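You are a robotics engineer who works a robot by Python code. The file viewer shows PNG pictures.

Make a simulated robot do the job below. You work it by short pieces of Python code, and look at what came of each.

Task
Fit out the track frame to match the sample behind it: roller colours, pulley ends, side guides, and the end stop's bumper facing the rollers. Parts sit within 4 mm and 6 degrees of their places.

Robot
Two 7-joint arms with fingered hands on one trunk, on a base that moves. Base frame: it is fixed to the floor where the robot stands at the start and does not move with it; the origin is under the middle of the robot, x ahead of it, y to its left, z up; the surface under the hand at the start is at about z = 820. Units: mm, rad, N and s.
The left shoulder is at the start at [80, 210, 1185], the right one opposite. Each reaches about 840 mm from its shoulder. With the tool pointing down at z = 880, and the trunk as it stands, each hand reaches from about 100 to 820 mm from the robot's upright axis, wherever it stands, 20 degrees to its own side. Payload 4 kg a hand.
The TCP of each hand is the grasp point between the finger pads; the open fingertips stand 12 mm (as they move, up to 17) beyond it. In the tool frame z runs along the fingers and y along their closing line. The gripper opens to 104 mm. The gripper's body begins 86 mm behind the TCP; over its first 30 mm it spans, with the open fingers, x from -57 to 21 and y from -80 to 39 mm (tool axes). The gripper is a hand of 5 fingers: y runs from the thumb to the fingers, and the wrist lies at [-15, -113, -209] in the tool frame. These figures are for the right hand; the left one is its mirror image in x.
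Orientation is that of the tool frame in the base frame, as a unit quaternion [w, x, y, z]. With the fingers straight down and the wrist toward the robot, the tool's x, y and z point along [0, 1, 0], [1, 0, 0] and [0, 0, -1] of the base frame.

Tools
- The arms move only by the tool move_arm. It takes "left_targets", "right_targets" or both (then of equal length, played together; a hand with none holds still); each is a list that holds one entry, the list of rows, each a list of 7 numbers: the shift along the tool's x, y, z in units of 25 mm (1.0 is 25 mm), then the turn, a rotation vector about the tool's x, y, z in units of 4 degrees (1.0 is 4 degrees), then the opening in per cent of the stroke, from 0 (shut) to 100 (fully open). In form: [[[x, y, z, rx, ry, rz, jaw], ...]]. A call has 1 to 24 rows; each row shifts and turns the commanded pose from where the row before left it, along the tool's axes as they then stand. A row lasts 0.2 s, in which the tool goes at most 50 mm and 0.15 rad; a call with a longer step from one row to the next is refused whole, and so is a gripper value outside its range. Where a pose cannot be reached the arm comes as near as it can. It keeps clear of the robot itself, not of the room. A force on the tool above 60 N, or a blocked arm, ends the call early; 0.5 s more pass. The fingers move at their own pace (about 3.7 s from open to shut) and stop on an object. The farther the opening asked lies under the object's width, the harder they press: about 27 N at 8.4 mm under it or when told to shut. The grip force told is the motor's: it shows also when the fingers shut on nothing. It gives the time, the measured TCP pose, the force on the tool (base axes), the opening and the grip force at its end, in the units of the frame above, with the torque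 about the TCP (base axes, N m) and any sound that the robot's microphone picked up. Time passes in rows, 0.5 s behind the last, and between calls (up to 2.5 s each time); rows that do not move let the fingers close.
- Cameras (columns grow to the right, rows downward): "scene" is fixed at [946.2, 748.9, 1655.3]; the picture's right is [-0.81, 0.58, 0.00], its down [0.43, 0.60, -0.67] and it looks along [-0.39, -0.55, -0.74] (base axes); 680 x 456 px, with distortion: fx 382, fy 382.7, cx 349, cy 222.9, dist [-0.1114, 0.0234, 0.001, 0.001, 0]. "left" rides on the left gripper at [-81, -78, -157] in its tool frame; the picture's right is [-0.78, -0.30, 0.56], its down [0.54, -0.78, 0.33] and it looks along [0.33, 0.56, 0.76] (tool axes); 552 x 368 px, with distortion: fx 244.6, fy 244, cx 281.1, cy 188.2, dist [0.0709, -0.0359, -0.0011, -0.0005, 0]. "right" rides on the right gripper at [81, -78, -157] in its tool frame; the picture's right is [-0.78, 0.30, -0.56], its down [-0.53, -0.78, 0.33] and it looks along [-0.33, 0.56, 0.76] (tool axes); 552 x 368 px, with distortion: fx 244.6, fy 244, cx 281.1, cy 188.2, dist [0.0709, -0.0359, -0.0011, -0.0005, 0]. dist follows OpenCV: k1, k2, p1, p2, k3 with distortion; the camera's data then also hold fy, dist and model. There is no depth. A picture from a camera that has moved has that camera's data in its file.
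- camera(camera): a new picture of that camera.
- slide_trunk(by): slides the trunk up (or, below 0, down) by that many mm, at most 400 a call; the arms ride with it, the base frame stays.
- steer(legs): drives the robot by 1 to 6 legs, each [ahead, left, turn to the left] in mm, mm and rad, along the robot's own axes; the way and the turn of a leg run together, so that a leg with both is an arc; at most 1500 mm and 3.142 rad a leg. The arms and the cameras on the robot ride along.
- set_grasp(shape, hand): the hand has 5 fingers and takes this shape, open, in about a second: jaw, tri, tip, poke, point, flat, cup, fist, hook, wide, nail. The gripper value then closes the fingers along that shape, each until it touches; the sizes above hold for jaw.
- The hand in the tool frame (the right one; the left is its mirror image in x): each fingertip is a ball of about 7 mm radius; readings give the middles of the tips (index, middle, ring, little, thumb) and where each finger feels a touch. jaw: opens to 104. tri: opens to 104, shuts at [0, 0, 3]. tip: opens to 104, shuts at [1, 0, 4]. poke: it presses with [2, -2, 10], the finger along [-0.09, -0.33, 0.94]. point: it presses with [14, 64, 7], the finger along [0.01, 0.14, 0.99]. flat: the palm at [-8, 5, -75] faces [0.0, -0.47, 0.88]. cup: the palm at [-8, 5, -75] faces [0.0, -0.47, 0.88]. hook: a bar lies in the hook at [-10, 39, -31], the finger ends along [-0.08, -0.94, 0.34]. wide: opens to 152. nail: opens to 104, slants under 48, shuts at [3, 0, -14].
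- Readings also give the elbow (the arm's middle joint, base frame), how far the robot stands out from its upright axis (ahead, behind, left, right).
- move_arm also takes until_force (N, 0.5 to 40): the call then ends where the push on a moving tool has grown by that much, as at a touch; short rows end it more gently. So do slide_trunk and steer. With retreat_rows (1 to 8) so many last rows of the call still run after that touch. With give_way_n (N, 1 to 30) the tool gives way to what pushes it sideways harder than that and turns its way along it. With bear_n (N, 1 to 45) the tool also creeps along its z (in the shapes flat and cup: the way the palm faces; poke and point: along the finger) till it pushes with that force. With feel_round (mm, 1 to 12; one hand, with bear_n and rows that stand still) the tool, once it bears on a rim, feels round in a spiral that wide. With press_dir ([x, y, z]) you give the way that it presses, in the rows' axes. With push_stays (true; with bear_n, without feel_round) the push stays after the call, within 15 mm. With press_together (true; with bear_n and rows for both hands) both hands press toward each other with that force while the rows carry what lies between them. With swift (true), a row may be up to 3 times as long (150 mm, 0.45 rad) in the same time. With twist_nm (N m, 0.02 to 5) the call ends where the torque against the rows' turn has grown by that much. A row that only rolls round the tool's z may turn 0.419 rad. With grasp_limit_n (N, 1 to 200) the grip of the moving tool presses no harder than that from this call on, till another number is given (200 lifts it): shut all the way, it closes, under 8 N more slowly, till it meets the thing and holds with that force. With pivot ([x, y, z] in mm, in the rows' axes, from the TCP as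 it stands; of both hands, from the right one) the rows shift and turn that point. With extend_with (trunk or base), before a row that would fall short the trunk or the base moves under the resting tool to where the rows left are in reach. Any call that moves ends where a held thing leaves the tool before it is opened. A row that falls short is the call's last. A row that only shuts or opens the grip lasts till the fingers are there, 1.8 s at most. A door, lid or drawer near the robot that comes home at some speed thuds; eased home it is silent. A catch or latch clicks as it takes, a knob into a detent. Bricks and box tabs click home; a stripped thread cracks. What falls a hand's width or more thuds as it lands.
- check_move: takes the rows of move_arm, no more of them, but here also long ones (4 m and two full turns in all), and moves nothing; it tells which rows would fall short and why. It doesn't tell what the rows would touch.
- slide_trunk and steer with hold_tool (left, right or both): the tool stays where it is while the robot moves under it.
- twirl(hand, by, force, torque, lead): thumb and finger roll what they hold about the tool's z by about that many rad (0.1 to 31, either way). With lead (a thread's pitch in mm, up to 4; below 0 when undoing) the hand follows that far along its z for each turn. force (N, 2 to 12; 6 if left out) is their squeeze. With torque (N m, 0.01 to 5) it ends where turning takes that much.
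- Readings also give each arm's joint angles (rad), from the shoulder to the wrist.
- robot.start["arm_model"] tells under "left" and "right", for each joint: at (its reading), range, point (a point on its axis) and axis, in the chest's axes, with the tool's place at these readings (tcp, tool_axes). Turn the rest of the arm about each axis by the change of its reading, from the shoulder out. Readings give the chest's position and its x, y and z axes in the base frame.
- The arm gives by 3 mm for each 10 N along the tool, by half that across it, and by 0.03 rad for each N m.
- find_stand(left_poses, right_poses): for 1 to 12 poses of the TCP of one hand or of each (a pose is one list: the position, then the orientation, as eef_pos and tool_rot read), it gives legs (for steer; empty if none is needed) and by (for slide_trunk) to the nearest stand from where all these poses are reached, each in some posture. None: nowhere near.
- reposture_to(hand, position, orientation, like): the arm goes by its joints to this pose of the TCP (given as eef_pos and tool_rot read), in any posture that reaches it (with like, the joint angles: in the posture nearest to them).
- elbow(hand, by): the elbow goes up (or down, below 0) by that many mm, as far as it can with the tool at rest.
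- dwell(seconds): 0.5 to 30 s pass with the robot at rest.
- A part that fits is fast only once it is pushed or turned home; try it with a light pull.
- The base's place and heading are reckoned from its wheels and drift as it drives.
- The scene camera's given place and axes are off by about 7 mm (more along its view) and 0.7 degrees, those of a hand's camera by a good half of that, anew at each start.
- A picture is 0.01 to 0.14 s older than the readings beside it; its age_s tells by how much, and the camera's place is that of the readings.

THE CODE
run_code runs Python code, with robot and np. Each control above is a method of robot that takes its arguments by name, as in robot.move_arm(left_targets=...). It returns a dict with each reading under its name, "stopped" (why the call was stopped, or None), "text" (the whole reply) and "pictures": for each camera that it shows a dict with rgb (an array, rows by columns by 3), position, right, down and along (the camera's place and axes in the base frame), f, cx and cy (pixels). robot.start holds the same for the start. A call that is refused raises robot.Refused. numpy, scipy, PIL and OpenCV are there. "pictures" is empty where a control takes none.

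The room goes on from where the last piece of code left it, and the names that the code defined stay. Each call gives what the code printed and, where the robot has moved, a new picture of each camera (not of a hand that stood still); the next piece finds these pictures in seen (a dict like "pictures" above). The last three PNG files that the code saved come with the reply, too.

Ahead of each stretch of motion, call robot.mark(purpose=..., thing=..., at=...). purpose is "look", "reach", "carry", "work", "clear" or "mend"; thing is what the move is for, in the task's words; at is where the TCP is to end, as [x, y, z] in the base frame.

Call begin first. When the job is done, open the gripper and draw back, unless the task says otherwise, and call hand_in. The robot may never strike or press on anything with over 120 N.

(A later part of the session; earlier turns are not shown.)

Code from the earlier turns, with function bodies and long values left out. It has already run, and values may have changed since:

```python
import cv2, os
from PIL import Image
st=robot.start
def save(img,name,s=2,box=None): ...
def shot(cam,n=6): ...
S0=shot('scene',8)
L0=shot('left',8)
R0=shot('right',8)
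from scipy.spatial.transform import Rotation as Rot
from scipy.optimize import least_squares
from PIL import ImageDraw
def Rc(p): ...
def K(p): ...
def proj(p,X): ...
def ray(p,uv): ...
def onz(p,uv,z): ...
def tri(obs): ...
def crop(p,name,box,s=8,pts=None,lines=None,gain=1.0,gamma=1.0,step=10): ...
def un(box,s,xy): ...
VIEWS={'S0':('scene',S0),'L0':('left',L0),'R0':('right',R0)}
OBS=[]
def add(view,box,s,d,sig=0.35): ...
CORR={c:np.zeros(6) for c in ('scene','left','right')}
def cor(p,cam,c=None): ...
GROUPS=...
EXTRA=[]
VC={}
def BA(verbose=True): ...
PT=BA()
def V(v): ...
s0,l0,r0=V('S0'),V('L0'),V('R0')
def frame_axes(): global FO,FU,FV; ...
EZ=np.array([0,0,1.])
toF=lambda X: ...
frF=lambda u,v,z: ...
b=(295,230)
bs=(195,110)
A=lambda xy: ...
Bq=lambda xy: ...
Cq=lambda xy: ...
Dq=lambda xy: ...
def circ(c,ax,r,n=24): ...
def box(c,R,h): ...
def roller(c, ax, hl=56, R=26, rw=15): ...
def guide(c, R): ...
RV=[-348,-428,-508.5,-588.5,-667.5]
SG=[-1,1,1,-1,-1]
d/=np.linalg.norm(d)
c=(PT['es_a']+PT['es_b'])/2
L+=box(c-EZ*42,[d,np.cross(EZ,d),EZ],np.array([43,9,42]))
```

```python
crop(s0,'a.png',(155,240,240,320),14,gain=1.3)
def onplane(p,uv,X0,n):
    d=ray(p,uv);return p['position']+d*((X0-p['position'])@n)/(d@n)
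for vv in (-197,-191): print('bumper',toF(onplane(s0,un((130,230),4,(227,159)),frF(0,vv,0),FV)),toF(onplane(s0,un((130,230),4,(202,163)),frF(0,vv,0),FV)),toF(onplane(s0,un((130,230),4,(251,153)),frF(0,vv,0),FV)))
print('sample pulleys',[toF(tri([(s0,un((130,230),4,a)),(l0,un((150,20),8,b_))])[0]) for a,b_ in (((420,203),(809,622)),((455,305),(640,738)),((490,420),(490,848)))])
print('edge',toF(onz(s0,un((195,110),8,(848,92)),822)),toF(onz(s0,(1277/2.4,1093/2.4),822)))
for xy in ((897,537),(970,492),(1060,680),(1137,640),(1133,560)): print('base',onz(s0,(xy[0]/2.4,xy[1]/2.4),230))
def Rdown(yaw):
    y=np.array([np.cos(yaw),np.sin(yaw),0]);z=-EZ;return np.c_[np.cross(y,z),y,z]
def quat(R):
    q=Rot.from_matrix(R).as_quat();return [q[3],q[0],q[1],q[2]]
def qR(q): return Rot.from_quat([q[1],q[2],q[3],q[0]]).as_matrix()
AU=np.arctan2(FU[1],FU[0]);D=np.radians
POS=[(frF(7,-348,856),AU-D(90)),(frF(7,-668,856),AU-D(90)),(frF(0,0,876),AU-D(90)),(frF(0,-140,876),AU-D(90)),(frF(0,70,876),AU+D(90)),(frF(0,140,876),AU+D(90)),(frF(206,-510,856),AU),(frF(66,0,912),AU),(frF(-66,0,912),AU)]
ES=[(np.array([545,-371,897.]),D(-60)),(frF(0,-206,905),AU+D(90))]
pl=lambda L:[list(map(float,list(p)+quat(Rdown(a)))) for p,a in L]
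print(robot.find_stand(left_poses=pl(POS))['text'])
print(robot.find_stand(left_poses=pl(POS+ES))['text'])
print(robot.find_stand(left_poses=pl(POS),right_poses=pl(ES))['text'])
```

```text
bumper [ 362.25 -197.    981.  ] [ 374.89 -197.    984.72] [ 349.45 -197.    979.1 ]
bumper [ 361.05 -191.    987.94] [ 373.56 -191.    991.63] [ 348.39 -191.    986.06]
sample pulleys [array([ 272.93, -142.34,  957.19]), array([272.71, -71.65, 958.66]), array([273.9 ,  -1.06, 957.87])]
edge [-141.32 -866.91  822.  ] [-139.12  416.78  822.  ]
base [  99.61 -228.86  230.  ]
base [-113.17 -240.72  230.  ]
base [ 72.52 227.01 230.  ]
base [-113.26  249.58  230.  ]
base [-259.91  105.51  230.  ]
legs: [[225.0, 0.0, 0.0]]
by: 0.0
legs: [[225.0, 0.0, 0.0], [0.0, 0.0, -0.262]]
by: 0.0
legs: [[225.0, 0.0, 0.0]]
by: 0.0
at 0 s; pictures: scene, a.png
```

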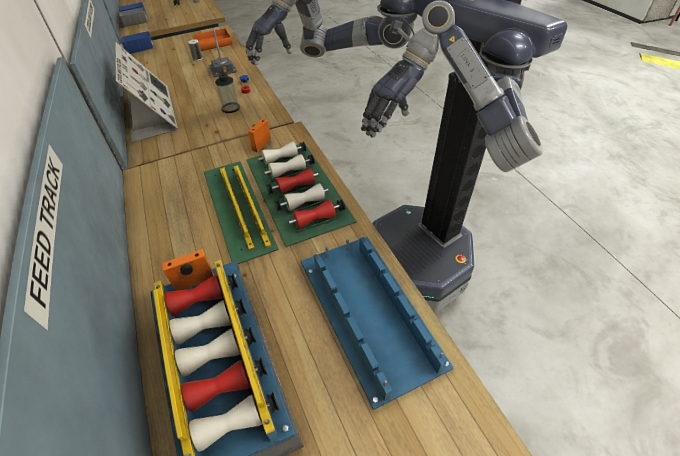

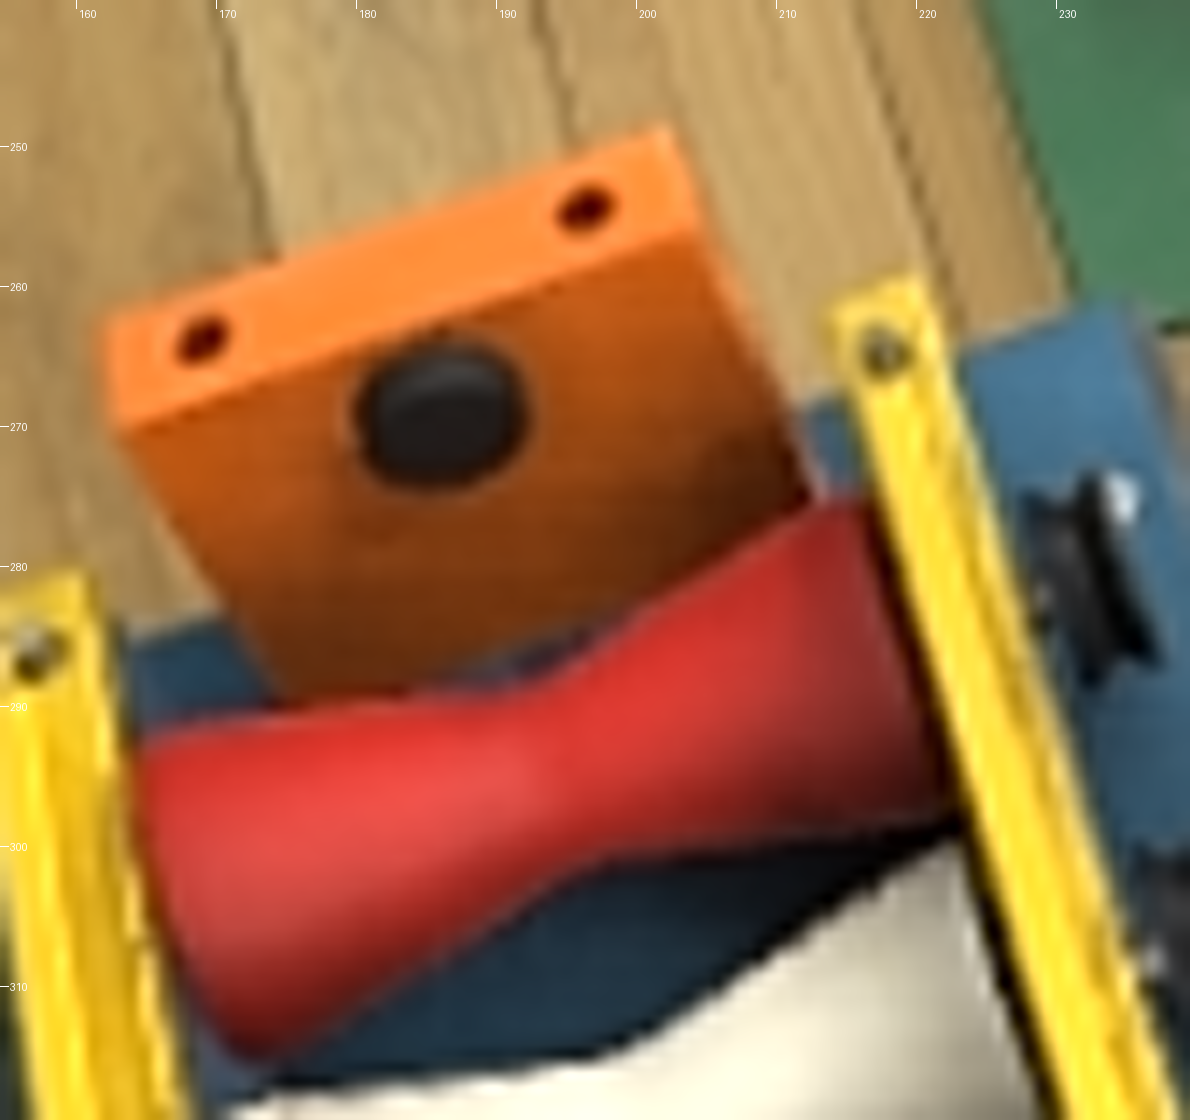

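```python
print('base corners',onz(l0,(1435/3,995/3),230),onz(l0,(1630/3,922/3),230),onz(r0,(45/3,985/3),230),onz(r0,(70/3,1020/3),230))
AM=st['arm_model']
def rod(a,t):
    Kx=np.array([[0,-a[2],a[1]],[a[2],0,-a[0]],[-a[1],a[0],0]]);return np.eye(3)+np.sin(t)*Kx+(1-np.cos(t))*Kx@Kx
AMn={h:dict(at=np.array(m['at']),pt=np.array(m['point']),ax=np.array(m['axis'])/np.linalg.norm(m['axis'],axis=1)[:,None],tcp=np.array(m['tcp']),R=np.array(m['tool_axes']).T,rg=np.array(m['range'])) for h,m in AM.items()}
def fk(h,q):
    m=AMn[h];R=np.eye(3);t=np.zeros(3);P=[];Ax=[]
    for i in range(7):
        P.append(R@m['pt'][i]+t);Ax.append(R@m['ax'][i])
        Ri=rod(m['ax'][i],q[i]-m['at'][i]);t=t+R@(m['pt'][i]-Ri@m['pt'][i]);R=R@Ri
    return R@m['tcp']+t,R@m['R'],np.array(P),np.array(Ax)
def ik(h,p,R,q0,it=60,null=0.05):
    m=AMn[h];q=np.array(q0,float);mid=m['rg'].mean(1);hw=(m['rg'][:,1]-m['rg'][:,0])/2
    for k in range(it):
        x,Rr,P,Ax=fk(h,q)
        e=np.r_[(p-x)/300,Rot.from_matrix(R@Rr.T).as_rotvec()]
        J=np.vstack([np.cross(Ax,x-P).T/300,Ax.T])
        Ji=J.T@np.linalg.inv(J@J.T+1e-3*np.eye(6))
        g=-((q-mid)/hw)**7
        dq=Ji@e+(np.eye(7)-Ji@J)@g*null*(k<it-4)
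        q=np.clip(q+dq*min(1,0.3/np.abs(dq).max()),m['rg'][:,0],m['rg'][:,1])
    return q,np.linalg.norm(e)*300,np.min(hw-np.abs(q-mid)),P
def evalstand(h,bx,by,th,dz,poses,q0=None,pr=True):
    Rb=rod(EZ,th);c=np.array([bx+4.7,by-2.9,1184.6+dz]);q=AMn[h]['at'] if q0 is None else q0;out=[]
    for p,a in poses:
        q1,e,mg,P=ik(h,Rb.T@(p-c),Rb.T@Rdown(a),q,80,0.3)
        out.append((e,mg,q1[3]))
        if pr: print(toF(p).round(),round(np.degrees(a-AU)),'err %.1f marg %.2f'%(e,mg),q1,'elbow',(Rb@P[3]+c).round())
    return np.array(out)
MID=[(frF(0,-300,960),AU-D(45)),(frF(0,-140,960),AU),(frF(0,0,960),AU+D(45)),(frF(7,-428,940),AU-D(90)),(frF(7,-668,940),AU-D(90))]
for stand in ((170,-30,AU,0),(170,-30,AU,60),(180,30,AU,30)):
    print(stand);evalstand('left',*stand,POS+ES+MID);evalstand('right',*stand,ES)
```

```text
base corners [251.2  107.12 230.  ] [255.48 -77.17 230.  ] [ 264.41 -101.18  230.  ] [ 245.68 -137.02  230.  ]
(170, -30, np.float64(-0.17302934555206695), 0)
[   7. -348.  856.] -90 err 0.0 marg 0.70 [ 1.17  1.04 -1.59  1.74  1.6  -1.31 -1.07] elbow [ 411.  389. 1033.]
[   7. -668.  856.] -90 err 0.0 marg 0.97 [ 0.09  1.04 -1.39  1.43  1.23 -1.04 -0.35] elbow [ 545.  159. 1030.]
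[  0.   0. 876.] -90 err 0.0 marg 0.26 [ 1.32  1.38 -1.61  0.79  2.02 -1.74 -2.08] elbow [ 389.  438. 1129.]
[  -0. -140.  876.] -90 err 0.0 marg 0.43 [ 1.43  1.3  -1.6   1.38  1.95 -1.53 -1.65] elbow [ 356.  442. 1104.]
[ -0.  70. 876.] 90 err 0.0 marg 0.33 [ 1.54  1.25 -1.6   1.53  0.6  -1.55  1.6 ] elbow [ 326.  444. 1090.]
[  0. 140. 876.] 90 err 0.0 marg 0.46 [ 1.39  0.9  -0.95  1.3   0.14 -1.55  1.06] elbow [352. 379. 989.]
[ 206. -510.  856.] 0 err 0.0 marg 0.75 [ 0.22  1.14 -1.44  1.29  0.55 -1.26  1.13] elbow [ 557.  195. 1058.]
[ 66.  -0. 912.] 0 err 0.0 marg 0.51 [ 1.36  0.8  -0.72  1.47  0.87 -1.49 -0.46] elbow [352. 355. 965.]
[-66.   0. 912.] 0 err 0.0 marg 0.18 [ 1.49  0.54 -0.37  1.76  0.79 -1.83 -0.75] elbow [315. 295. 917.]
[  41. -787.  897.] -50 err 0.0 marg 0.91 [-0.37  1.25 -1.37  1.14  0.81 -1.08  0.68] elbow [ 540.   32. 1087.]
[  -0. -206.  905.] 90 err 0.0 marg 0.27 [ 0.87  1.71 -1.96  1.97  1.25 -1.74  2.68] elbow [ 501.  366. 1233.]
[   0. -300.  960.] -45 err 0.0 marg 0.44 [ 1.43  1.12 -1.38  2.13  1.38 -1.32 -0.18] elbow [ 351.  422. 1051.]
[  -0. -140.  960.] 0 err 0.0 marg 0.30 [ 1.56  0.71 -0.97  2.1   0.88 -1.7  -0.04] elbow [306. 347. 949.]
[  0.   0. 960.] 45 err 0.0 marg 0.27 [ 1.43  0.73 -0.76  1.89  0.39 -1.74  0.35] elbow [332. 345. 951.]
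[   7. -428.  940.] -90 err 0.0 marg 0.72 [ 0.9   1.22 -1.44  1.85  1.67 -1.28 -0.69] elbow [ 484.  362. 1079.]
[   7. -668.  940.] -90 err 0.0 marg 0.86 [ 0.08  1.23 -1.33  1.5   1.36 -1.15 -0.25] elbow [ 569.  154. 1081.]
[  41. -787.  897.] -50 err 0.0 marg 0.39 [ 0.95  1.53 -1.89  2.06  0.81 -1.62  2.08] elbow [ 327. -531. 1180.]
[  -0. -206.  905.] 90 err 0.0 marg 0.86 [-0.5   1.21 -1.11  0.9   1.2  -1.06 -0.33] elbow [ 483. -180. 1072.]
(170, -30, np.float64(-0.17302934555206695), 60)
[   7. -348.  856.] -90 err 0.0 marg 0.67 [ 1.2   0.87 -1.63  1.64  1.46 -1.3  -1.19] elbow [ 390.  368. 1052.]
[   7. -668.  856.] -90 err 0.0 marg 1.06 [ 0.08  0.92 -1.42  1.33  1.17 -0.95 -0.45] elbow [ 525.  159. 1061.]
[  0.   0. 876.] -90 err 0.0 marg 0.31 [ 1.28  1.26 -1.57  0.68  1.9  -1.7  -2.17] elbow [ 397.  425. 1152.]
[  -0. -140.  876.] -90 err 0.0 marg 0.45 [ 1.42  1.16 -1.64  1.29  1.84 -1.49 -1.73] elbow [ 356.  429. 1127.]
[ -0.  70. 876.] 90 err 0.0 marg 0.44 [ 1.43  0.71 -1.11  1.45  0.02 -1.55  1.21] elbow [ 328.  345. 1011.]
[  0. 140. 876.] 90 err 0.0 marg 0.54 [ 1.33  0.75 -0.85  1.21 -0.01 -1.4   1.03] elbow [ 353.  346. 1017.]
[ 206. -510.  856.] 0 err 0.0 marg 0.85 [ 0.2   0.99 -1.41  1.19  0.4  -1.15  1.11] elbow [ 535.  187. 1078.]
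[ 66.  -0. 912.] 0 err 0.0 marg 0.58 [ 1.29  0.64 -0.6   1.41  0.75 -1.41 -0.61] elbow [350. 315. 995.]
[-66.   0. 912.] 0 err 0.0 marg 0.27 [ 1.32  0.38 -0.15  1.69  0.65 -1.74 -0.95] elbow [323. 248. 959.]
[  41. -787.  897.] -50 err 0.0 marg 1.03 [-0.39  1.13 -1.38  1.06  0.71 -0.98  0.68] elbow [ 526.   34. 1115.]
[  -0. -206.  905.] 90 err 0.0 marg 0.22 [ 0.9   1.44 -2.    1.89  1.   -1.79  2.66] elbow [ 498.  373. 1214.]
[   0. -300.  960.] -45 err 0.0 marg 0.35 [ 1.52  0.93 -1.55  2.09  1.2  -1.27 -0.31] elbow [ 321.  400. 1066.]
[  -0. -140.  960.] 0 err 0.0 marg 0.28 [ 1.3   0.31 -0.61  2.06  0.56 -1.72 -0.4 ] elbow [310. 234. 954.]
[  0.   0. 960.] 45 err 0.0 marg 0.40 [ 1.2   0.45 -0.45  1.85  0.15 -1.61  0.11] elbow [338. 262. 966.]
[   7. -428.  940.] -90 err 0.0 marg 0.75 [ 0.93  1.04 -1.53  1.8   1.51 -1.26 -0.79] elbow [ 461.  354. 1093.]
[   7. -668.  940.] -90 err 0.0 marg 0.93 [ 0.09  1.09 -1.37  1.46  1.26 -1.07 -0.32] elbow [ 552.  158. 1104.]
[  41. -787.  897.] -50 err 0.0 marg 0.31 [ 0.81  0.15 -0.95  1.98 -0.42 -1.7   0.9 ] elbow [ 221. -290.  947.]
[  -0. -206.  905.] 90 err 0.0 marg 0.78 [-0.53  1.12 -1.12  0.82  1.18 -0.95 -0.41] elbow [ 470. -177. 1106.]
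(180, 30, np.float64(-0.17302934555206695), 30)
[   7. -348.  856.] -90 err 0.0 marg 0.75 [ 1.02  0.89 -1.59  1.72  1.41 -1.26 -0.96] elbow [ 436.  410. 1027.]
[   7. -668.  856.] -90 err 0.0 marg 1.07 [-0.14  1.04 -1.36  1.19  1.22 -0.94 -0.36] elbow [ 548.  161. 1060.]
[  0.   0. 876.] -90 err 0.0 marg 0.39 [ 1.39  1.29 -1.61  1.05  1.95 -1.62 -1.92] elbow [ 378.  498. 1132.]
[  -0. -140.  876.] -90 err 0.0 marg 0.46 [ 1.41  1.17 -1.63  1.51  1.82 -1.43 -1.51] elbow [ 370.  489. 1100.]
[ -0.  70. 876.] 90 err 0.0 marg 0.40 [ 1.47  1.34 -1.84  1.65  0.69 -1.53  1.91] elbow [ 359.  508. 1150.]
[  0. 140. 876.] 90 err 0.0 marg 0.39 [ 1.48  0.86 -1.23  1.47  0.19 -1.6   1.28] elbow [ 338.  442. 1015.]
[ 206. -510.  856.] 0 err 0.0 marg 0.80 [ 0.01  1.11 -1.41  1.09  0.49 -1.21  1.2 ] elbow [ 564.  196. 1079.]
[ 66.  -0. 912.] 0 err 0.0 marg 0.52 [ 1.32  0.6  -0.72  1.64  0.71 -1.49 -0.4 ] elbow [351. 370. 959.]
[-66.   0. 912.] 0 err 0.0 marg 0.18 [ 1.33  0.29 -0.24  1.95  0.65 -1.82 -0.79] elbow [320. 285. 922.]
[  41. -787.  897.] -50 err 0.0 marg 0.75 [-0.61  1.25 -1.33  0.79  0.82 -0.96  0.62] elbow [ 512.   35. 1117.]
[  -0. -206.  905.] 90 err 0.0 marg 0.14 [ 0.65  1.61 -2.01  1.9   1.28 -1.77  2.86] elbow [ 555.  374. 1235.]
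[   0. -300.  960.] -45 err 0.0 marg 0.39 [ 1.28  1.08 -1.54  2.18  1.15 -1.22  0.04] elbow [ 398.  467. 1074.]
[  -0. -140.  960.] 0 err 0.0 marg 0.30 [ 1.57  0.56 -1.18  2.22  0.67 -1.66  0.06] elbow [305. 374. 956.]
[  0.   0. 960.] 45 err 0.0 marg 0.28 [ 1.5   0.62 -1.    2.03  0.3  -1.73  0.5 ] elbow [321. 385. 964.]
[   7. -428.  940.] -90 err 0.0 marg 0.76 [ 0.71  1.11 -1.46  1.8   1.49 -1.22 -0.58] elbow [ 517.  376. 1080.]
[   7. -668.  940.] -90 err 0.0 marg 0.93 [-0.13  1.2  -1.31  1.29  1.3  -1.07 -0.26] elbow [ 568.  158. 1102.]
[  41. -787.  897.] -50 err 0.0 marg 0.28 [ 0.98  0.27 -0.93  2.01 -0.26 -1.73  0.75] elbow [ 238. -262.  923.]
[  -0. -206.  905.] 90 err 0.0 marg 0.94 [-0.29  1.08 -1.18  1.14  1.15 -1.07 -0.31] elbow [ 487. -181. 1068.]
at 0 s; pictures: none, as the robot has not moved
```

```python
def show(r,h='left'):
    global LAST
    LAST=r
    p=np.array(r[h+'_eef_pos']);R=qR(r[h+'_tool_rot'])
    print('t',r['t'],'stop',r['stopped'],'| pos',p,'F',toF(p),'yaw %.2f'%(np.degrees(np.arctan2(R[:,1]@FV,R[:,1]@FU))),'tilt',np.degrees([R[:,2]@FU,R[:,2]@FV]))
    print('   force',r[h+'_force'],'mom',r[h+'_moment'],'w',r[h+'_grip_width'],'gf',r[h+'_gripper_force'],'tips',r[h+'_fingertips'])
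    print('   q',r[h+'_joint angles'],'elbow',r[h+'_elbow'],'base',r['robot x, y, heading'],'chest',r['chest position'])
    for k in r:
        if k not in st: print('   ',k,r[k])
robot.mark(purpose='reach',thing='red roller (stand at the bench)',at=[586,67,856])
r=robot.steer(legs=[[158,10,float(AU)]]);show(r)
r=robot.slide_trunk(by=60);show(r)
r=robot.set_grasp(shape='tri',hand='left');show(r);print(r['text'])
```

```text
t 2.0 stop None | pos [ 601.2   82.7 1154.2] F [  18.19 -330.2  1154.2 ] yaw 0.10 tilt [-0.25  0.06]
   force [0.4, -0.3, -0.1] mom [0.0, 0.0, 0.01] w 103.6 gf 0.0 tips [[-5.9, 57.3, 2.4], [10.9, 59.3, 4.5], [27.8, 59.7, 0.3], [43.2, 57.2, -18.2], [0.0, -59.0, 1.8]]
   q [0.714, 1.623, -0.801, 1.977, 1.274, -2.014, 1.038] elbow [514.3, 355.3, 1183.6] base [152.4, -5.2, -0.174] chest [154.2, -3.9, 1184.6]
t 3.3 stop None | pos [ 600.2   83.9 1214.1] F [  17.   -329.19 1214.1 ] yaw 0.26 tilt [-0.18  0.15]
   force [0.2, 0.5, -0.2] mom [0.0, -0.02, 0.0] w 103.6 gf 0.0 tips [[-5.9, 57.3, 2.4], [10.9, 59.3, 4.5], [27.8, 59.7, 0.3], [43.2, 57.2, -18.2], [0.0, -59.0, 1.8]]
   q [0.716, 1.62, -0.803, 1.979, 1.271, -2.012, 1.037] elbow [517.0, 358.3, 1244.1] base [152.4, -5.2, -0.174] chest [151.9, -3.7, 1244.0]
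t 4.2 stop None | pos [ 599.5   83.6 1215.2] F [  16.36 -329.61 1215.2 ] yaw 0.26 tilt [-0.1   0.23]
   force [0.0, -0.8, 0.3] mom [0.02, 0.03, -0.01] w 101.8 gf 0.1 tips [[-7.7, 58.3, 2.8], [8.9, 59.7, 3.3], [24.9, -8.1, -50.6], [35.5, -9.3, -56.9], [0.0, -59.0, 1.8]]
   q [0.716, 1.621, -0.801, 1.977, 1.272, -2.012, 1.038] elbow [517.0, 358.3, 1244.1] base [152.4, -5.2, -0.174] chest [151.9, -3.7, 1244.0]
t: 4.2
left_eef_pos: [599.5, 83.6, 1215.2]
left_tool_rot: [-0.002, 0.764, 0.645, 0.001]
left_force: [0.0, -0.8, 0.3]
left_moment: [0.02, 0.03, -0.01]
left_grip_width: 101.8
left_gripper_force: 0.1
left_shape: tri
left_fingertips: [[-7.7, 58.3, 2.8], [8.9, 59.7, 3.3], [24.9, -8.1, -50.6], [35.5, -9.3, -56.9], [0.0, -59.0, 1.8]]
left_joint angles: [0.716, 1.621, -0.801, 1.977, 1.272, -2.012, 1.038]
left_elbow: [517.0, 358.3, 1244.1]
right_eef_pos: [569.4, -396.9, 1216.9]
right_tool_rot: [-0.001, 0.765, 0.644, -0.001]
right_force: [0.0, -0.2, 0.5]
right_moment: [0.05, -0.01, 0.02]
right_grip_width: 103.7
right_gripper_force: 0.1
right_shape: jaw
right_fingertips: [[5.8, 58.0, 2.9], [-11.4, 58.7, 4.3], [-27.8, 58.9, 0.3], [-43.0, 57.3, -18.7], [-0.3, -59.2, 2.5]]
right_joint angles: [0.899, 1.379, -0.565, 1.731, 1.038, -2.011, 0.37]
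right_elbow: [326.0, -484.9, 1169.9]
trunk travel left (down, up): [-620.0, 220.0]
robot x, y, heading: [152.4, -5.2, -0.174]
stands out: [557.0, 270.0, 491.0, 519.0]
chest position: [151.9, -3.7, 1244.0]
chest axes: [[0.9855, -0.1698, -0.0025], [0.1698, 0.9855, 0.0003], [0.0024, -0.0008, 1.0]]
at 4 s; pictures: scene, right, left
```

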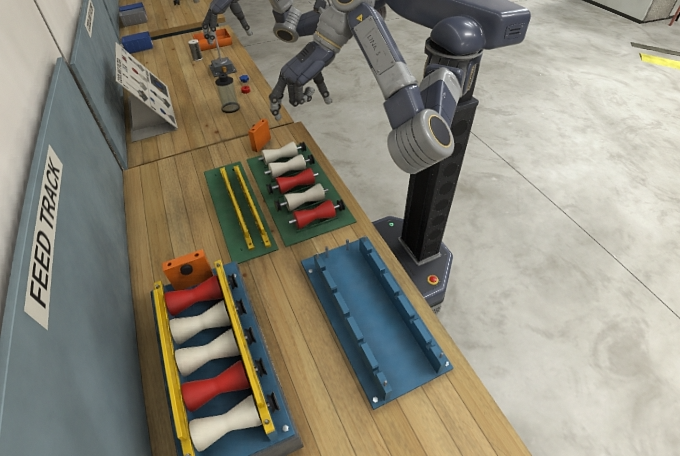

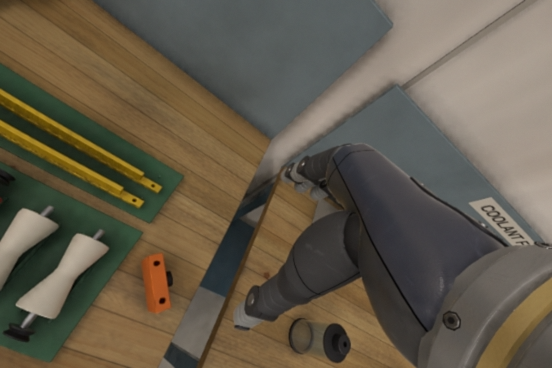

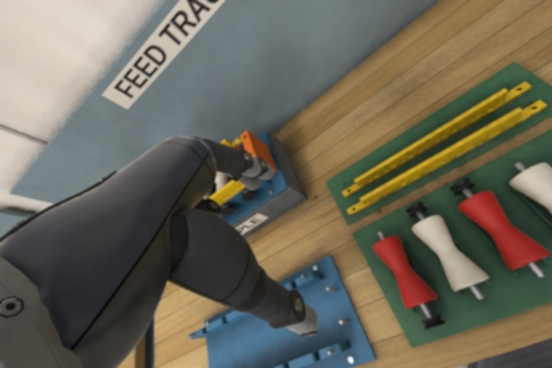

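```python
def newview(name,cam,n=6):
    p=shot(cam,n)
    if cam!='scene':
        p['tcp']=np.array(LAST[cam+'_eef_pos']);p['R']=qR(LAST[cam+'_tool_rot'])
    VIEWS[name]=(cam,p);return V(name)
MON={}
def montage(view,fn,names=None,hw=10,s=12,cols=6,gain=1.2):
    p=V(view);img=p['f32'];H,W=img.shape[:2];tiles=[];info={}
    for n in (names or sorted(PT)):
        c=(PT[n]-p['position'])@Rc(p).T
        if c[2]<20 or np.hypot(c[0],c[1])/c[2]>1.45: continue
        u,v=proj(p,PT[n])[0]
        if not(1<u<W-2 and 1<v<H-2): continue
        N=2*hw*s
        M=np.array([[1/s,0,u-(N/2)/s],[0,1/s,v-(N/2)/s]])
        t=cv2.warpAffine(img,M,(N,N),flags=cv2.INTER_CUBIC|cv2.WARP_INVERSE_MAP)
        I=Image.fromarray(np.clip(t*gain,0,255).astype(np.uint8));d=ImageDraw.Draw(I);d.text((3,3),n,fill=(255,255,255));m=N//2
        for a,b in ((1,0),(-1,0),(0,1),(0,-1)): d.line([(m+a*45,m+b*45),(m+a*70,m+b*70)],fill=(255,0,255))
        d.rectangle([0,0,N-1,N-1],outline=(0,0,0))
        k=len(tiles);info[n]=(u,v,(k%cols)*N+m,(k//cols)*N+m,s);tiles.append(I)
    N=2*hw*s;O=Image.new('RGB',(cols*N,((len(tiles)-1)//cols+1)*N))
    for k,t in enumerate(tiles): O.paste(t,((k%cols)*N,(k//cols)*N))
    O.save(fn);MON[view]=info
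def addm(view,d,sig=0.35):
    for n,(x,y) in d.items():
        u,v,mx,my,s=MON[view][n];OBS.append((view,n,np.array([u+(x-mx)/s,v+(y-my)/s]),sig))
l1=newview('L1','left');r1=newview('R1','right')
montage('L1','a.png');montage('R1','b.png')
```

```text
left noise 4.787972 None
right noise 5.287766 None
at 4 s; pictures: a.png, b.png
```

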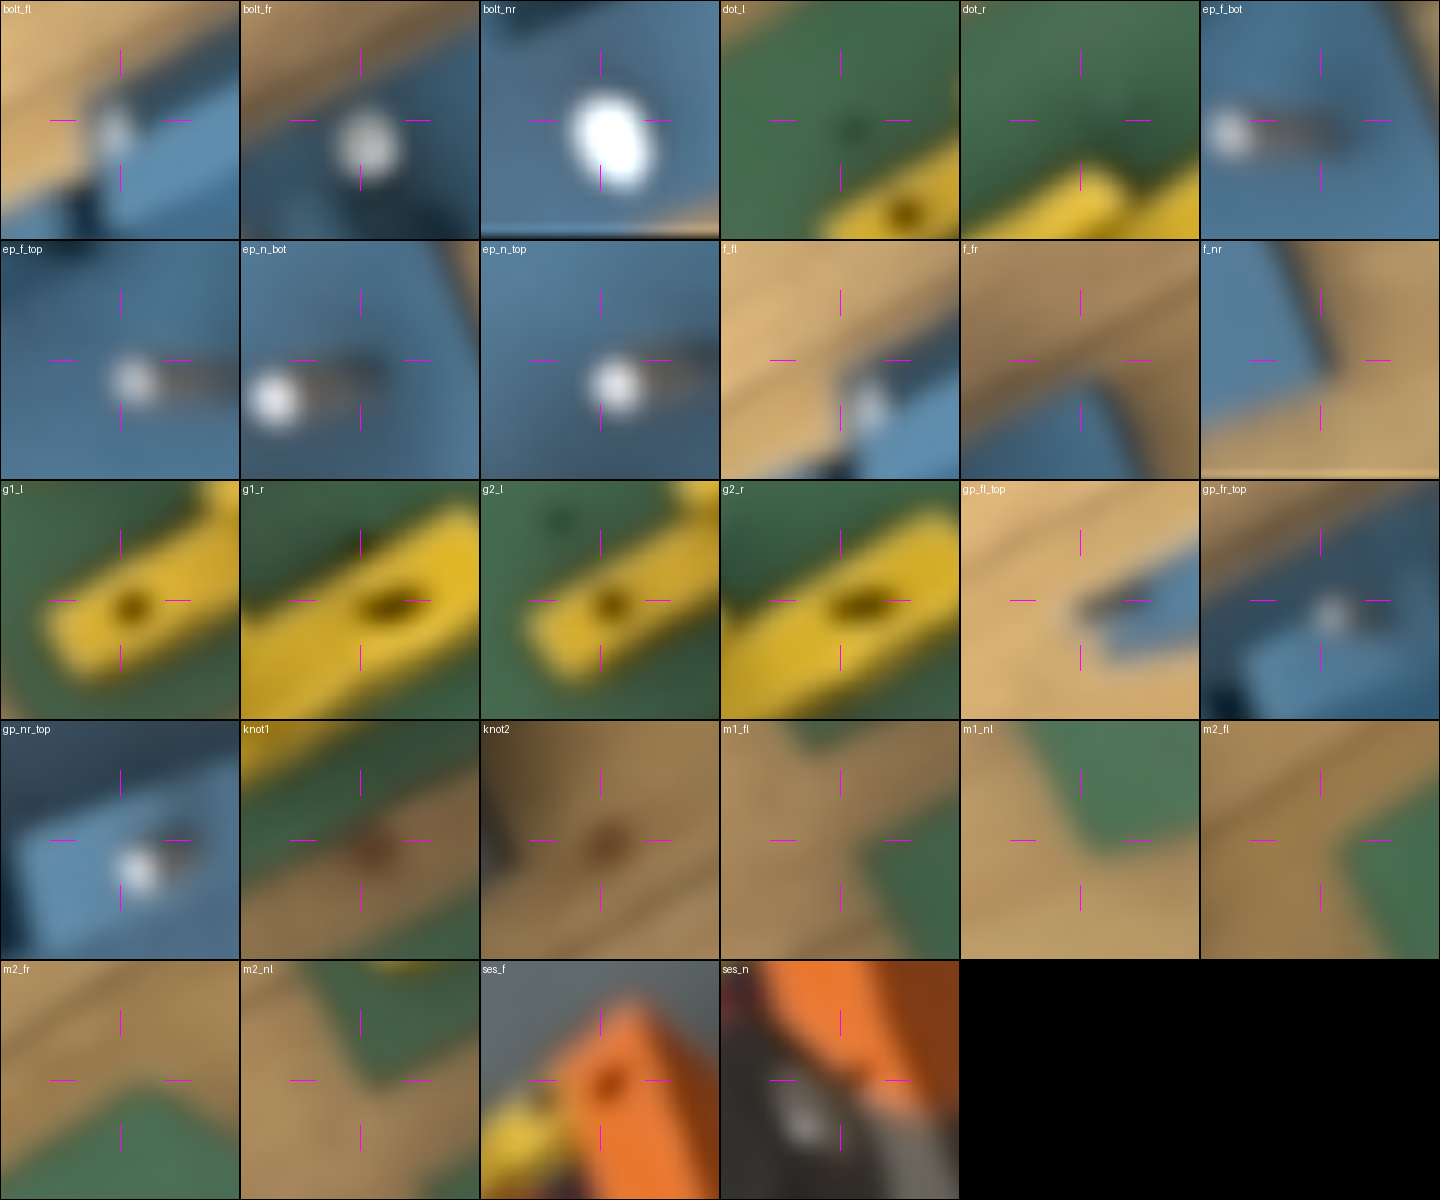

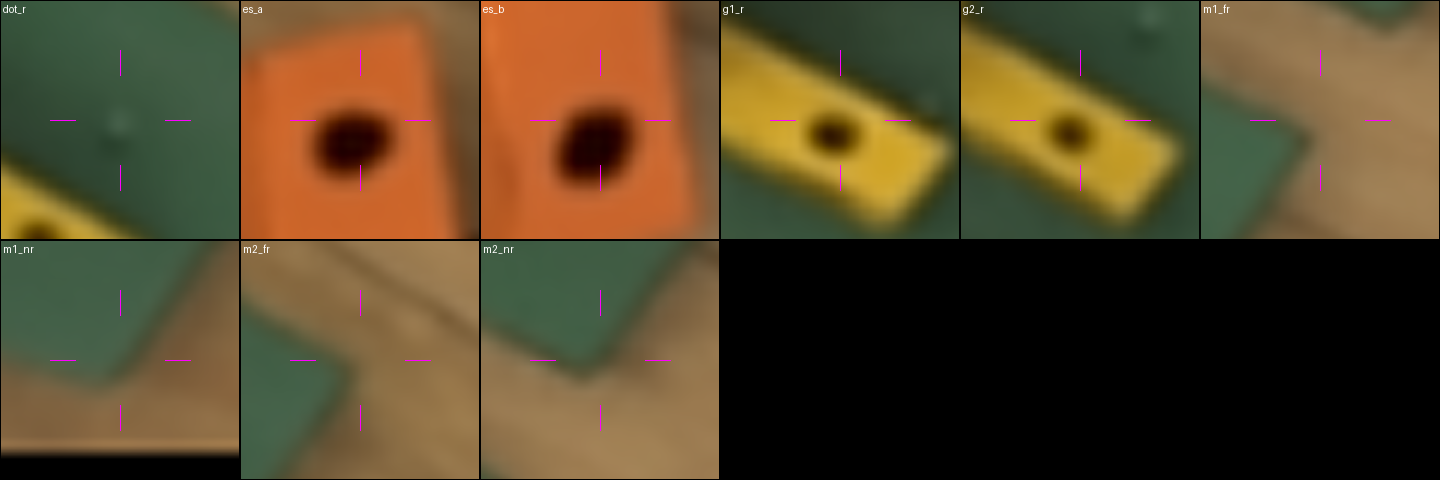

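```python
addm('L1',dict(bolt_fr=(368,146),bolt_nr=(611,139),ep_f_top=(133,381),ep_n_top=(616,385),f_fl=(835,372),f_fr=(1097,375),f_nr=(1334,376),g1_l=(132,608),g1_r=(388,607),g2_l=(612,606),g2_r=(861,605),gp_fl_top=(1080,611),gp_fr_top=(1331,616),gp_nr_top=(137,871),knot1=(374,850),knot2=(608,843),m1_fl=(852,852),m1_nl=(1094,861),m2_fl=(1332,847),m2_fr=(145,1080),m2_nl=(373,1098),ses_f=(609,1084)))
addm('R1',dict(es_a=(352,144),es_b=(595,146),g1_r=(833,134),g2_r=(1070,134),m1_fr=(1313,137),m1_nr=(108,392),m2_fr=(356,371),m2_nr=(588,380)))
DRIFT=np.zeros(3);OLD={'S0','L0','R0'}
def drift(q,d):
    Rz=rod(EZ,d[2]);c=np.array([600.,0,0]);q=dict(q)
    q['position']=Rz@(q['position']-c)+c+np.array([d[0],d[1],0])
    for k in ('right','down','along'): q[k]=Rz@q[k]
    return q
def V(v):
    cam,p=VIEWS[v];q=cor(p,cam,CORR[cam]+VC.get(v,0))
    return drift(q,DRIFT) if (v in OLD or cam=='scene') else q
def BA(verbose=True):
    global DRIFT
    names=sorted({o[1] for o in OBS}); idx={n:i for i,n in enumerate(names)}
    X0=[]
    for n in names:
        ob=[(V(v),uv) for v,k,uv,s in OBS if k==n]
        X0.append(PT[n] if n in PT else tri(ob)[0] if len(ob)>1 else onz(ob[0][0],ob[0][1],850))
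    cams=['scene','left','right']; hv=[v for v in VIEWS if VIEWS[v][0]!='scene' and any(o[0]==v for o in OBS)]
    nv=len(hv)
    byv={v:[o for o in OBS if o[0]==v] for v in VIEWS}; byv={v:([idx[a[1]] for a in o],np.array([a[2] for a in o]),np.array([a[3] for a in o])[:,None]) for v,o in byv.items() if o}
    def unpack(x):
        return {c:x[6*i:6*i+6] for i,c in enumerate(cams)},{v:x[18+6*i:24+6*i] for i,v in enumerate(hv)},x[18+6*nv:-3].reshape(-1,3),x[-3:]
    def res(x):
        C,Vv,X,dr=unpack(x);r=[]
        for v,(ii,uv,sg) in byv.items():
            cam,p=VIEWS[v];q=cor(p,cam,C[cam]+Vv.get(v,0))
            if v in OLD or cam=='scene': q=drift(q,dr)
            r.append(((proj(q,X[ii])-uv)/sg).ravel())
        r.append(C['scene']/np.array([4,4,7,.007,.007,.007]));r.append(dr/np.array([5,5,.007]))
        for c in cams[1:]: r.append(C[c]/np.array([2.3,2.3,3.5,.004,.004,.004]))
        for v in hv: r.append(Vv[v]/np.array([.6,.6,.6,.0015,.0015,.0015]))
        for g,l in GROUPS.items():
            z=np.array([X[idx[n],2] for n in l if n in idx])
            if len(z): r.append((z-z.mean())/0.3)
        Dd={n:X[i] for n,i in idx.items()}
        for e in EXTRA: r.append(np.atleast_1d(e(Dd)))
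        return np.concatenate(r)
    x0=np.r_[np.concatenate([CORR[c] for c in cams]),np.concatenate([VC.get(v,np.zeros(6)) for v in hv]),np.ravel(X0),DRIFT]
    sc=np.r_[np.tile([1,1,1,.002,.002,.002],3+nv),np.ones(3*len(names)),1,1,.002]
    s=least_squares(res,x0,loss='soft_l1',f_scale=2,x_scale=sc,max_nfev=25)
    C,Vv,X,DRIFT=unpack(s.x)
    for c in cams: CORR[c]=C[c]
    VC.update(Vv)
    sd=np.sqrt(np.diag(np.linalg.pinv(s.jac.T@s.jac)))[18+6*nv:-3].reshape(-1,3)
    PT.update({n:X[i] for n,i in idx.items()});frame_axes()
    print('cost',round(s.cost,1),len(s.fun)-len(x0),'drift',DRIFT[:2],np.degrees(DRIFT[2]),'sd',sd.mean(0))
    for c in cams: print(c,C[c][:3],np.degrees(C[c][3:]))
    for v in hv: print(v,Vv[v][:3],np.degrees(Vv[v][3:]))
    print('FO',FO,'ang',np.degrees(np.arctan2(FU[1],FU[0])),{g:round(np.mean([PT[n][2] for n in l if n in PT]),1) for g,l in GROUPS.items()})
    for v,k,uv,sg in OBS:
        e=proj(V(v),PT[k])[0]-uv
        if np.abs(e).max()>2.3*sg: print('  big',v,k,e)
BA()
def cur(h): return np.array(LAST[h+'_eef_pos'],float),qR(LAST[h+'_tool_rot'])
def torows(p0,R0_,poses):
    rows=[]
    for p,R,j in poses:
        rows.append([*map(float,R0_.T@(p-p0)/25),*map(float,np.degrees(Rot.from_matrix(R0_.T@R).as_rotvec())/4),float(j)]);p0,R0_=p,R
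    return rows
def yawof(R): return np.arctan2(R[:,1]@FV,R[:,1]@FU)
def RF(yawdeg): return Rdown(np.arctan2(FU[1],FU[0])+D(yawdeg))
def plan(h,via,R1,jaw,n=None,turn=None,rot=(0,1),vmax=42,wmax=0.14,blend=40,start=None,ramp=0.25):
    # rounded polyline through via; the turn runs over the share rot of the way; turn: signed yaw in degrees if over 180 is ambiguous
    p0,Ra=start or cur(h);W=[p0]+[np.array(v,float) for v in via];pts=[W[0]]
    for i in range(1,len(W)-1):
        a,b,c=W[i-1],W[i],W[i+1];la,lc=np.linalg.norm(b-a),np.linalg.norm(c-b)
        A_=b+(a-b)*min(blend/la,.5);C_=b+(c-b)*min(1.5*blend/lc,.5)
        pts+=[(1-t)**2*A_+2*t*(1-t)*b+t*t*C_ for t in np.linspace(0,1,15)]
    pts=np.array(pts+[W[-1]]);sl=np.r_[0,np.cumsum(np.linalg.norm(np.diff(pts,axis=0),axis=1)+1e-9)]
    dy=(yawof(R1)-yawof(Ra)+np.pi)%(2*np.pi)-np.pi
    if turn is not None: dy+=2*np.pi*np.round((D(turn)-dy)/(2*np.pi))
    rest=Rot.from_matrix((rod(EZ,dy)@Ra).T@R1).as_rotvec()
    ss=np.linspace(0,1,400);Pp=np.c_[[np.interp(ss*sl[-1],sl,pts[:,k]) for k in range(3)]].T
    f=np.clip((ss-rot[0])/(rot[1]-rot[0]),0,1)
    cost=np.maximum(np.linalg.norm(np.diff(Pp,axis=0),axis=1)/vmax,np.diff(f)*np.hypot(dy,np.linalg.norm(rest))/wmax)+1e-9
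    cs=np.r_[0,np.cumsum(cost)]
    if n is None: n=max(2,int(np.ceil(cs[-1]+2)))
    w=np.minimum(1,np.minimum(np.arange(1,n+1),np.arange(n,0,-1))/3.);tt=np.cumsum(w)/w.sum()*cs[-1]
    out=[]
    for t in tt:
        s_=np.interp(t,cs,ss);ff=np.interp(s_,ss,f)
        out.append((np.array([np.interp(s_,ss,Pp[:,k]) for k in range(3)]),rod(EZ,dy*ff)@Ra@Rot.from_rotvec(rest*ff).as_matrix(),jaw))
    return torows(p0,Ra,out)
def run(h,rows,**kw):
    for i in range(0,len(rows),24):
        r=robot.move_arm(**{h+'_targets':[rows[i:i+24]]},**kw);show(r,h)
        if r['stopped']: break
    return r
def chk(h,rows): print(len(rows),robot.check_move(**{h+'_targets':[rows[:24]]})['text'])
rows=plan('left',[frF(7.5,-348,925)],RF(-90),50);chk('left',rows)
```

```text
cost 24.3 124 drift [-3.26 -0.28] -0.01501213624884293 sd [2.84 2.77 3.88]
scene [-3.27  1.    1.84] [-0.02 -0.04 -0.12]
left [1.59 1.8  3.55] [-0.27  0.17  0.09]
right [ 1.32 -1.27 -7.57] [ 0.13 -0.   -0.03]
L0 [0.12 0.12 0.04] [-0.01  0.02  0.02]
R0 [ 0.11 -0.11 -0.21] [ 0.03 -0.01 -0.02]
L1 [-0.02 -0.    0.05] [-0.03  0.   -0.01]
R1 [-0.02  0.02  0.06] [-0.01  0.01  0.01]
FO [636.39 410.01   0.  ] ang -9.988305764723794 {'mat': np.float64(825.2), 'tab': np.float64(822.6), 'g': np.float64(837.1), 'es': np.float64(905.7), 'f': np.float64(828.2), 'bolt': np.float64(832.7), 'ept': np.float64(870.2), 'epb': np.float64(829.7), 'gpt': np.float64(898.4), 'ses': np.float64(1005.1), 'dot': np.float64(829.2)}
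  big L0 bolt_fr [-0.21  0.86]
14 every row is in reach
left fingertips at the last pose, as now bent (base frame): [[564.0, 9.0, 922.0], [581.0, 5.0, 921.0], [609.0, 69.0, 976.0], [620.0, 68.0, 981.0], [593.0, 123.0, 923.0]]
at 4 s; pictures: scene
```

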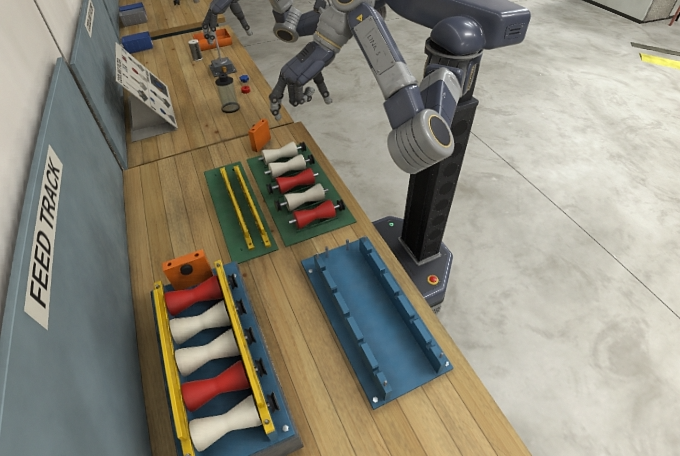

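```python
robot.mark(purpose='reach',thing='red roller',at=frF(7.5,-348,856).tolist())
r=run('left',rows)
l2=newview('L2','left');montage('L2','a.png')
L=[]
for v,sg in zip(RV,SG): L+=roller(frF(7.5,v,854.5),FU*sg)
crop(l2,'b.png',(0,0,552,368),3,lines=L,step=20)
```

```text
t 7.5 stop None | pos [583.6  66.  924.7] F [   7.67 -347.95  924.7 ] yaw -90.34 tilt [-0.08 -0.47]
   force [0.1, 0.5, 1.2] mom [0.0, -0.01, -0.02] w 51.4 gf 0.0 tips [[-8.2, 32.8, 3.6], [8.9, 33.2, 3.9], [25.4, -6.8, -54.2], [37.3, -7.6, -62.3], [-0.2, -33.8, 2.7]]
   q [1.005, 0.915, -1.388, 1.686, 1.478, -1.438, -1.011] elbow [405.8, 379.5, 1056.5] base [152.4, -5.2, -0.174] chest [151.8, -3.7, 1244.1]
    left joints allow a turn about the tool's z of [2.443, -2.269]
left noise 4.0138636 None
at 7 s; pictures: scene, left, a.png, b.png
```

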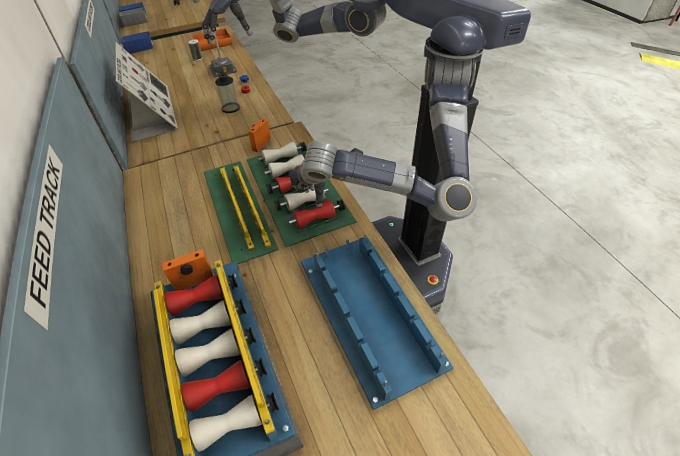

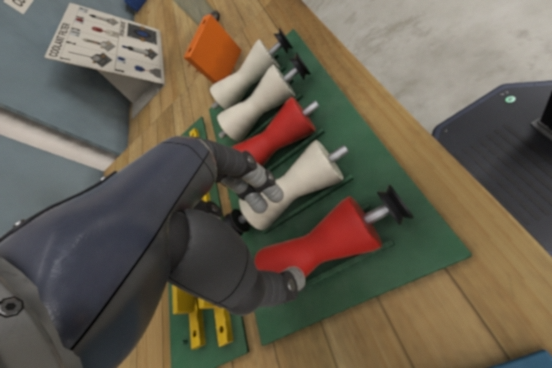

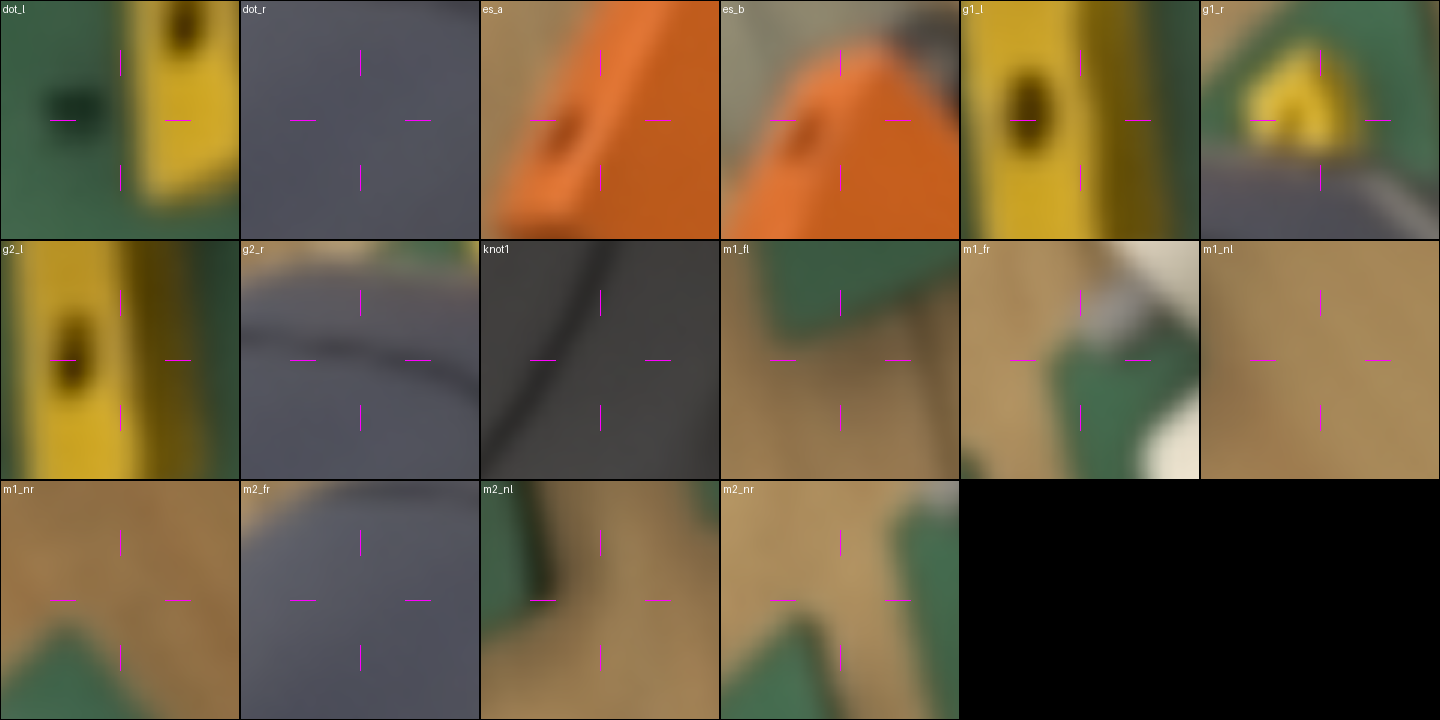

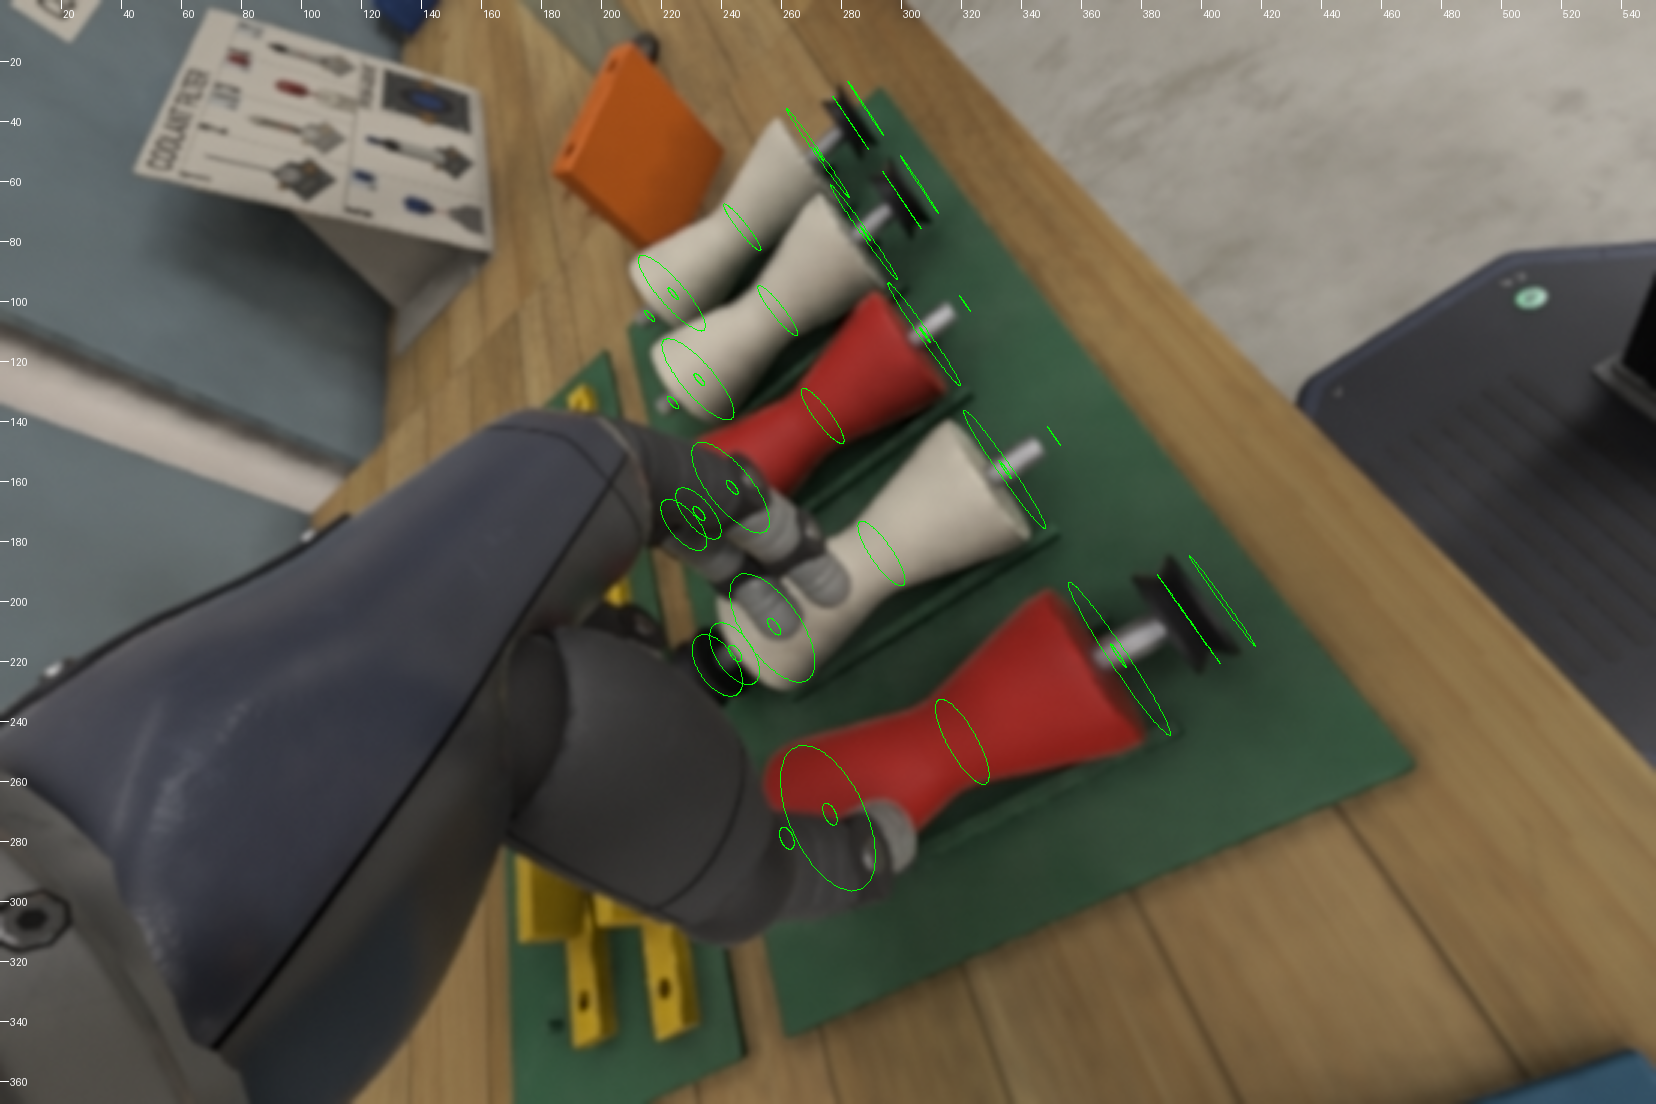

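```python
addm('L2',dict(es_a=(564,134),es_b=(802,139),g1_l=(1029,113),g1_r=(1290,123),g2_l=(73,356),m1_fl=(776,348),m1_fr=(1047,366),m1_nr=(67,618),m2_nl=(545,597),m2_nr=(805,609)))
add('L2',(0,0),3,dict(m1_nl=(1417,767)),0.5)
BA()
l2=V('L2');p,R=cur('left');tips=p+np.array(LAST['left_fingertips'])@R.T
L=[circ(t,t-l2['position'],7) for t in tips[[0,1,4]]]
crop(l2,'a.png',(230,165,330,305),9,lines=L,gain=1.3)
L=[]
for v,sg in zip(RV,SG): L+=roller(frF(7.5,v,PT['m1_fl'][2]+29.5),FU*sg)
crop(l2,'b.png',(180,10,440,320),5,lines=L,step=20)
```

```text
cost 30.4 146 drift [-3.06 -1.18] -0.03227367228630089 sd [1.42 1.45 2.92]
scene [-5.7  -0.78  6.65] [-0.01 -0.08 -0.1 ]
left [ 3.79 -1.22  4.2 ] [-0.27  0.22  0.12]
right [ 3.12 -0.28 -4.32] [ 0.23 -0.02 -0.03]
L0 [-0.05  0.13  0.02] [-0.    0.    0.02]
R0 [ 0.23 -0.08 -0.29] [ 0.05 -0.03 -0.01]
L1 [ 0.04 -0.16  0.24] [ 0.   -0.01 -0.02]
R1 [-0.05  0.06  0.18] [-0.02  0.02  0.01]
L2 [ 0.22 -0.05 -0.15] [-0.03  0.03  0.02]
FO [637.72 404.82   0.  ] ang -10.012001082120037 {'mat': np.float64(826.2), 'tab': np.float64(823.4), 'g': np.float64(837.9), 'es': np.float64(906.2), 'f': np.float64(829.1), 'bolt': np.float64(833.6), 'ept': np.float64(870.9), 'epb': np.float64(830.5), 'gpt': np.float64(899.0), 'ses': np.float64(1005.3), 'dot': np.float64(830.1)}
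  big L0 bolt_fr [-0.22  0.87]
at 7 s; pictures: a.png, b.png
```

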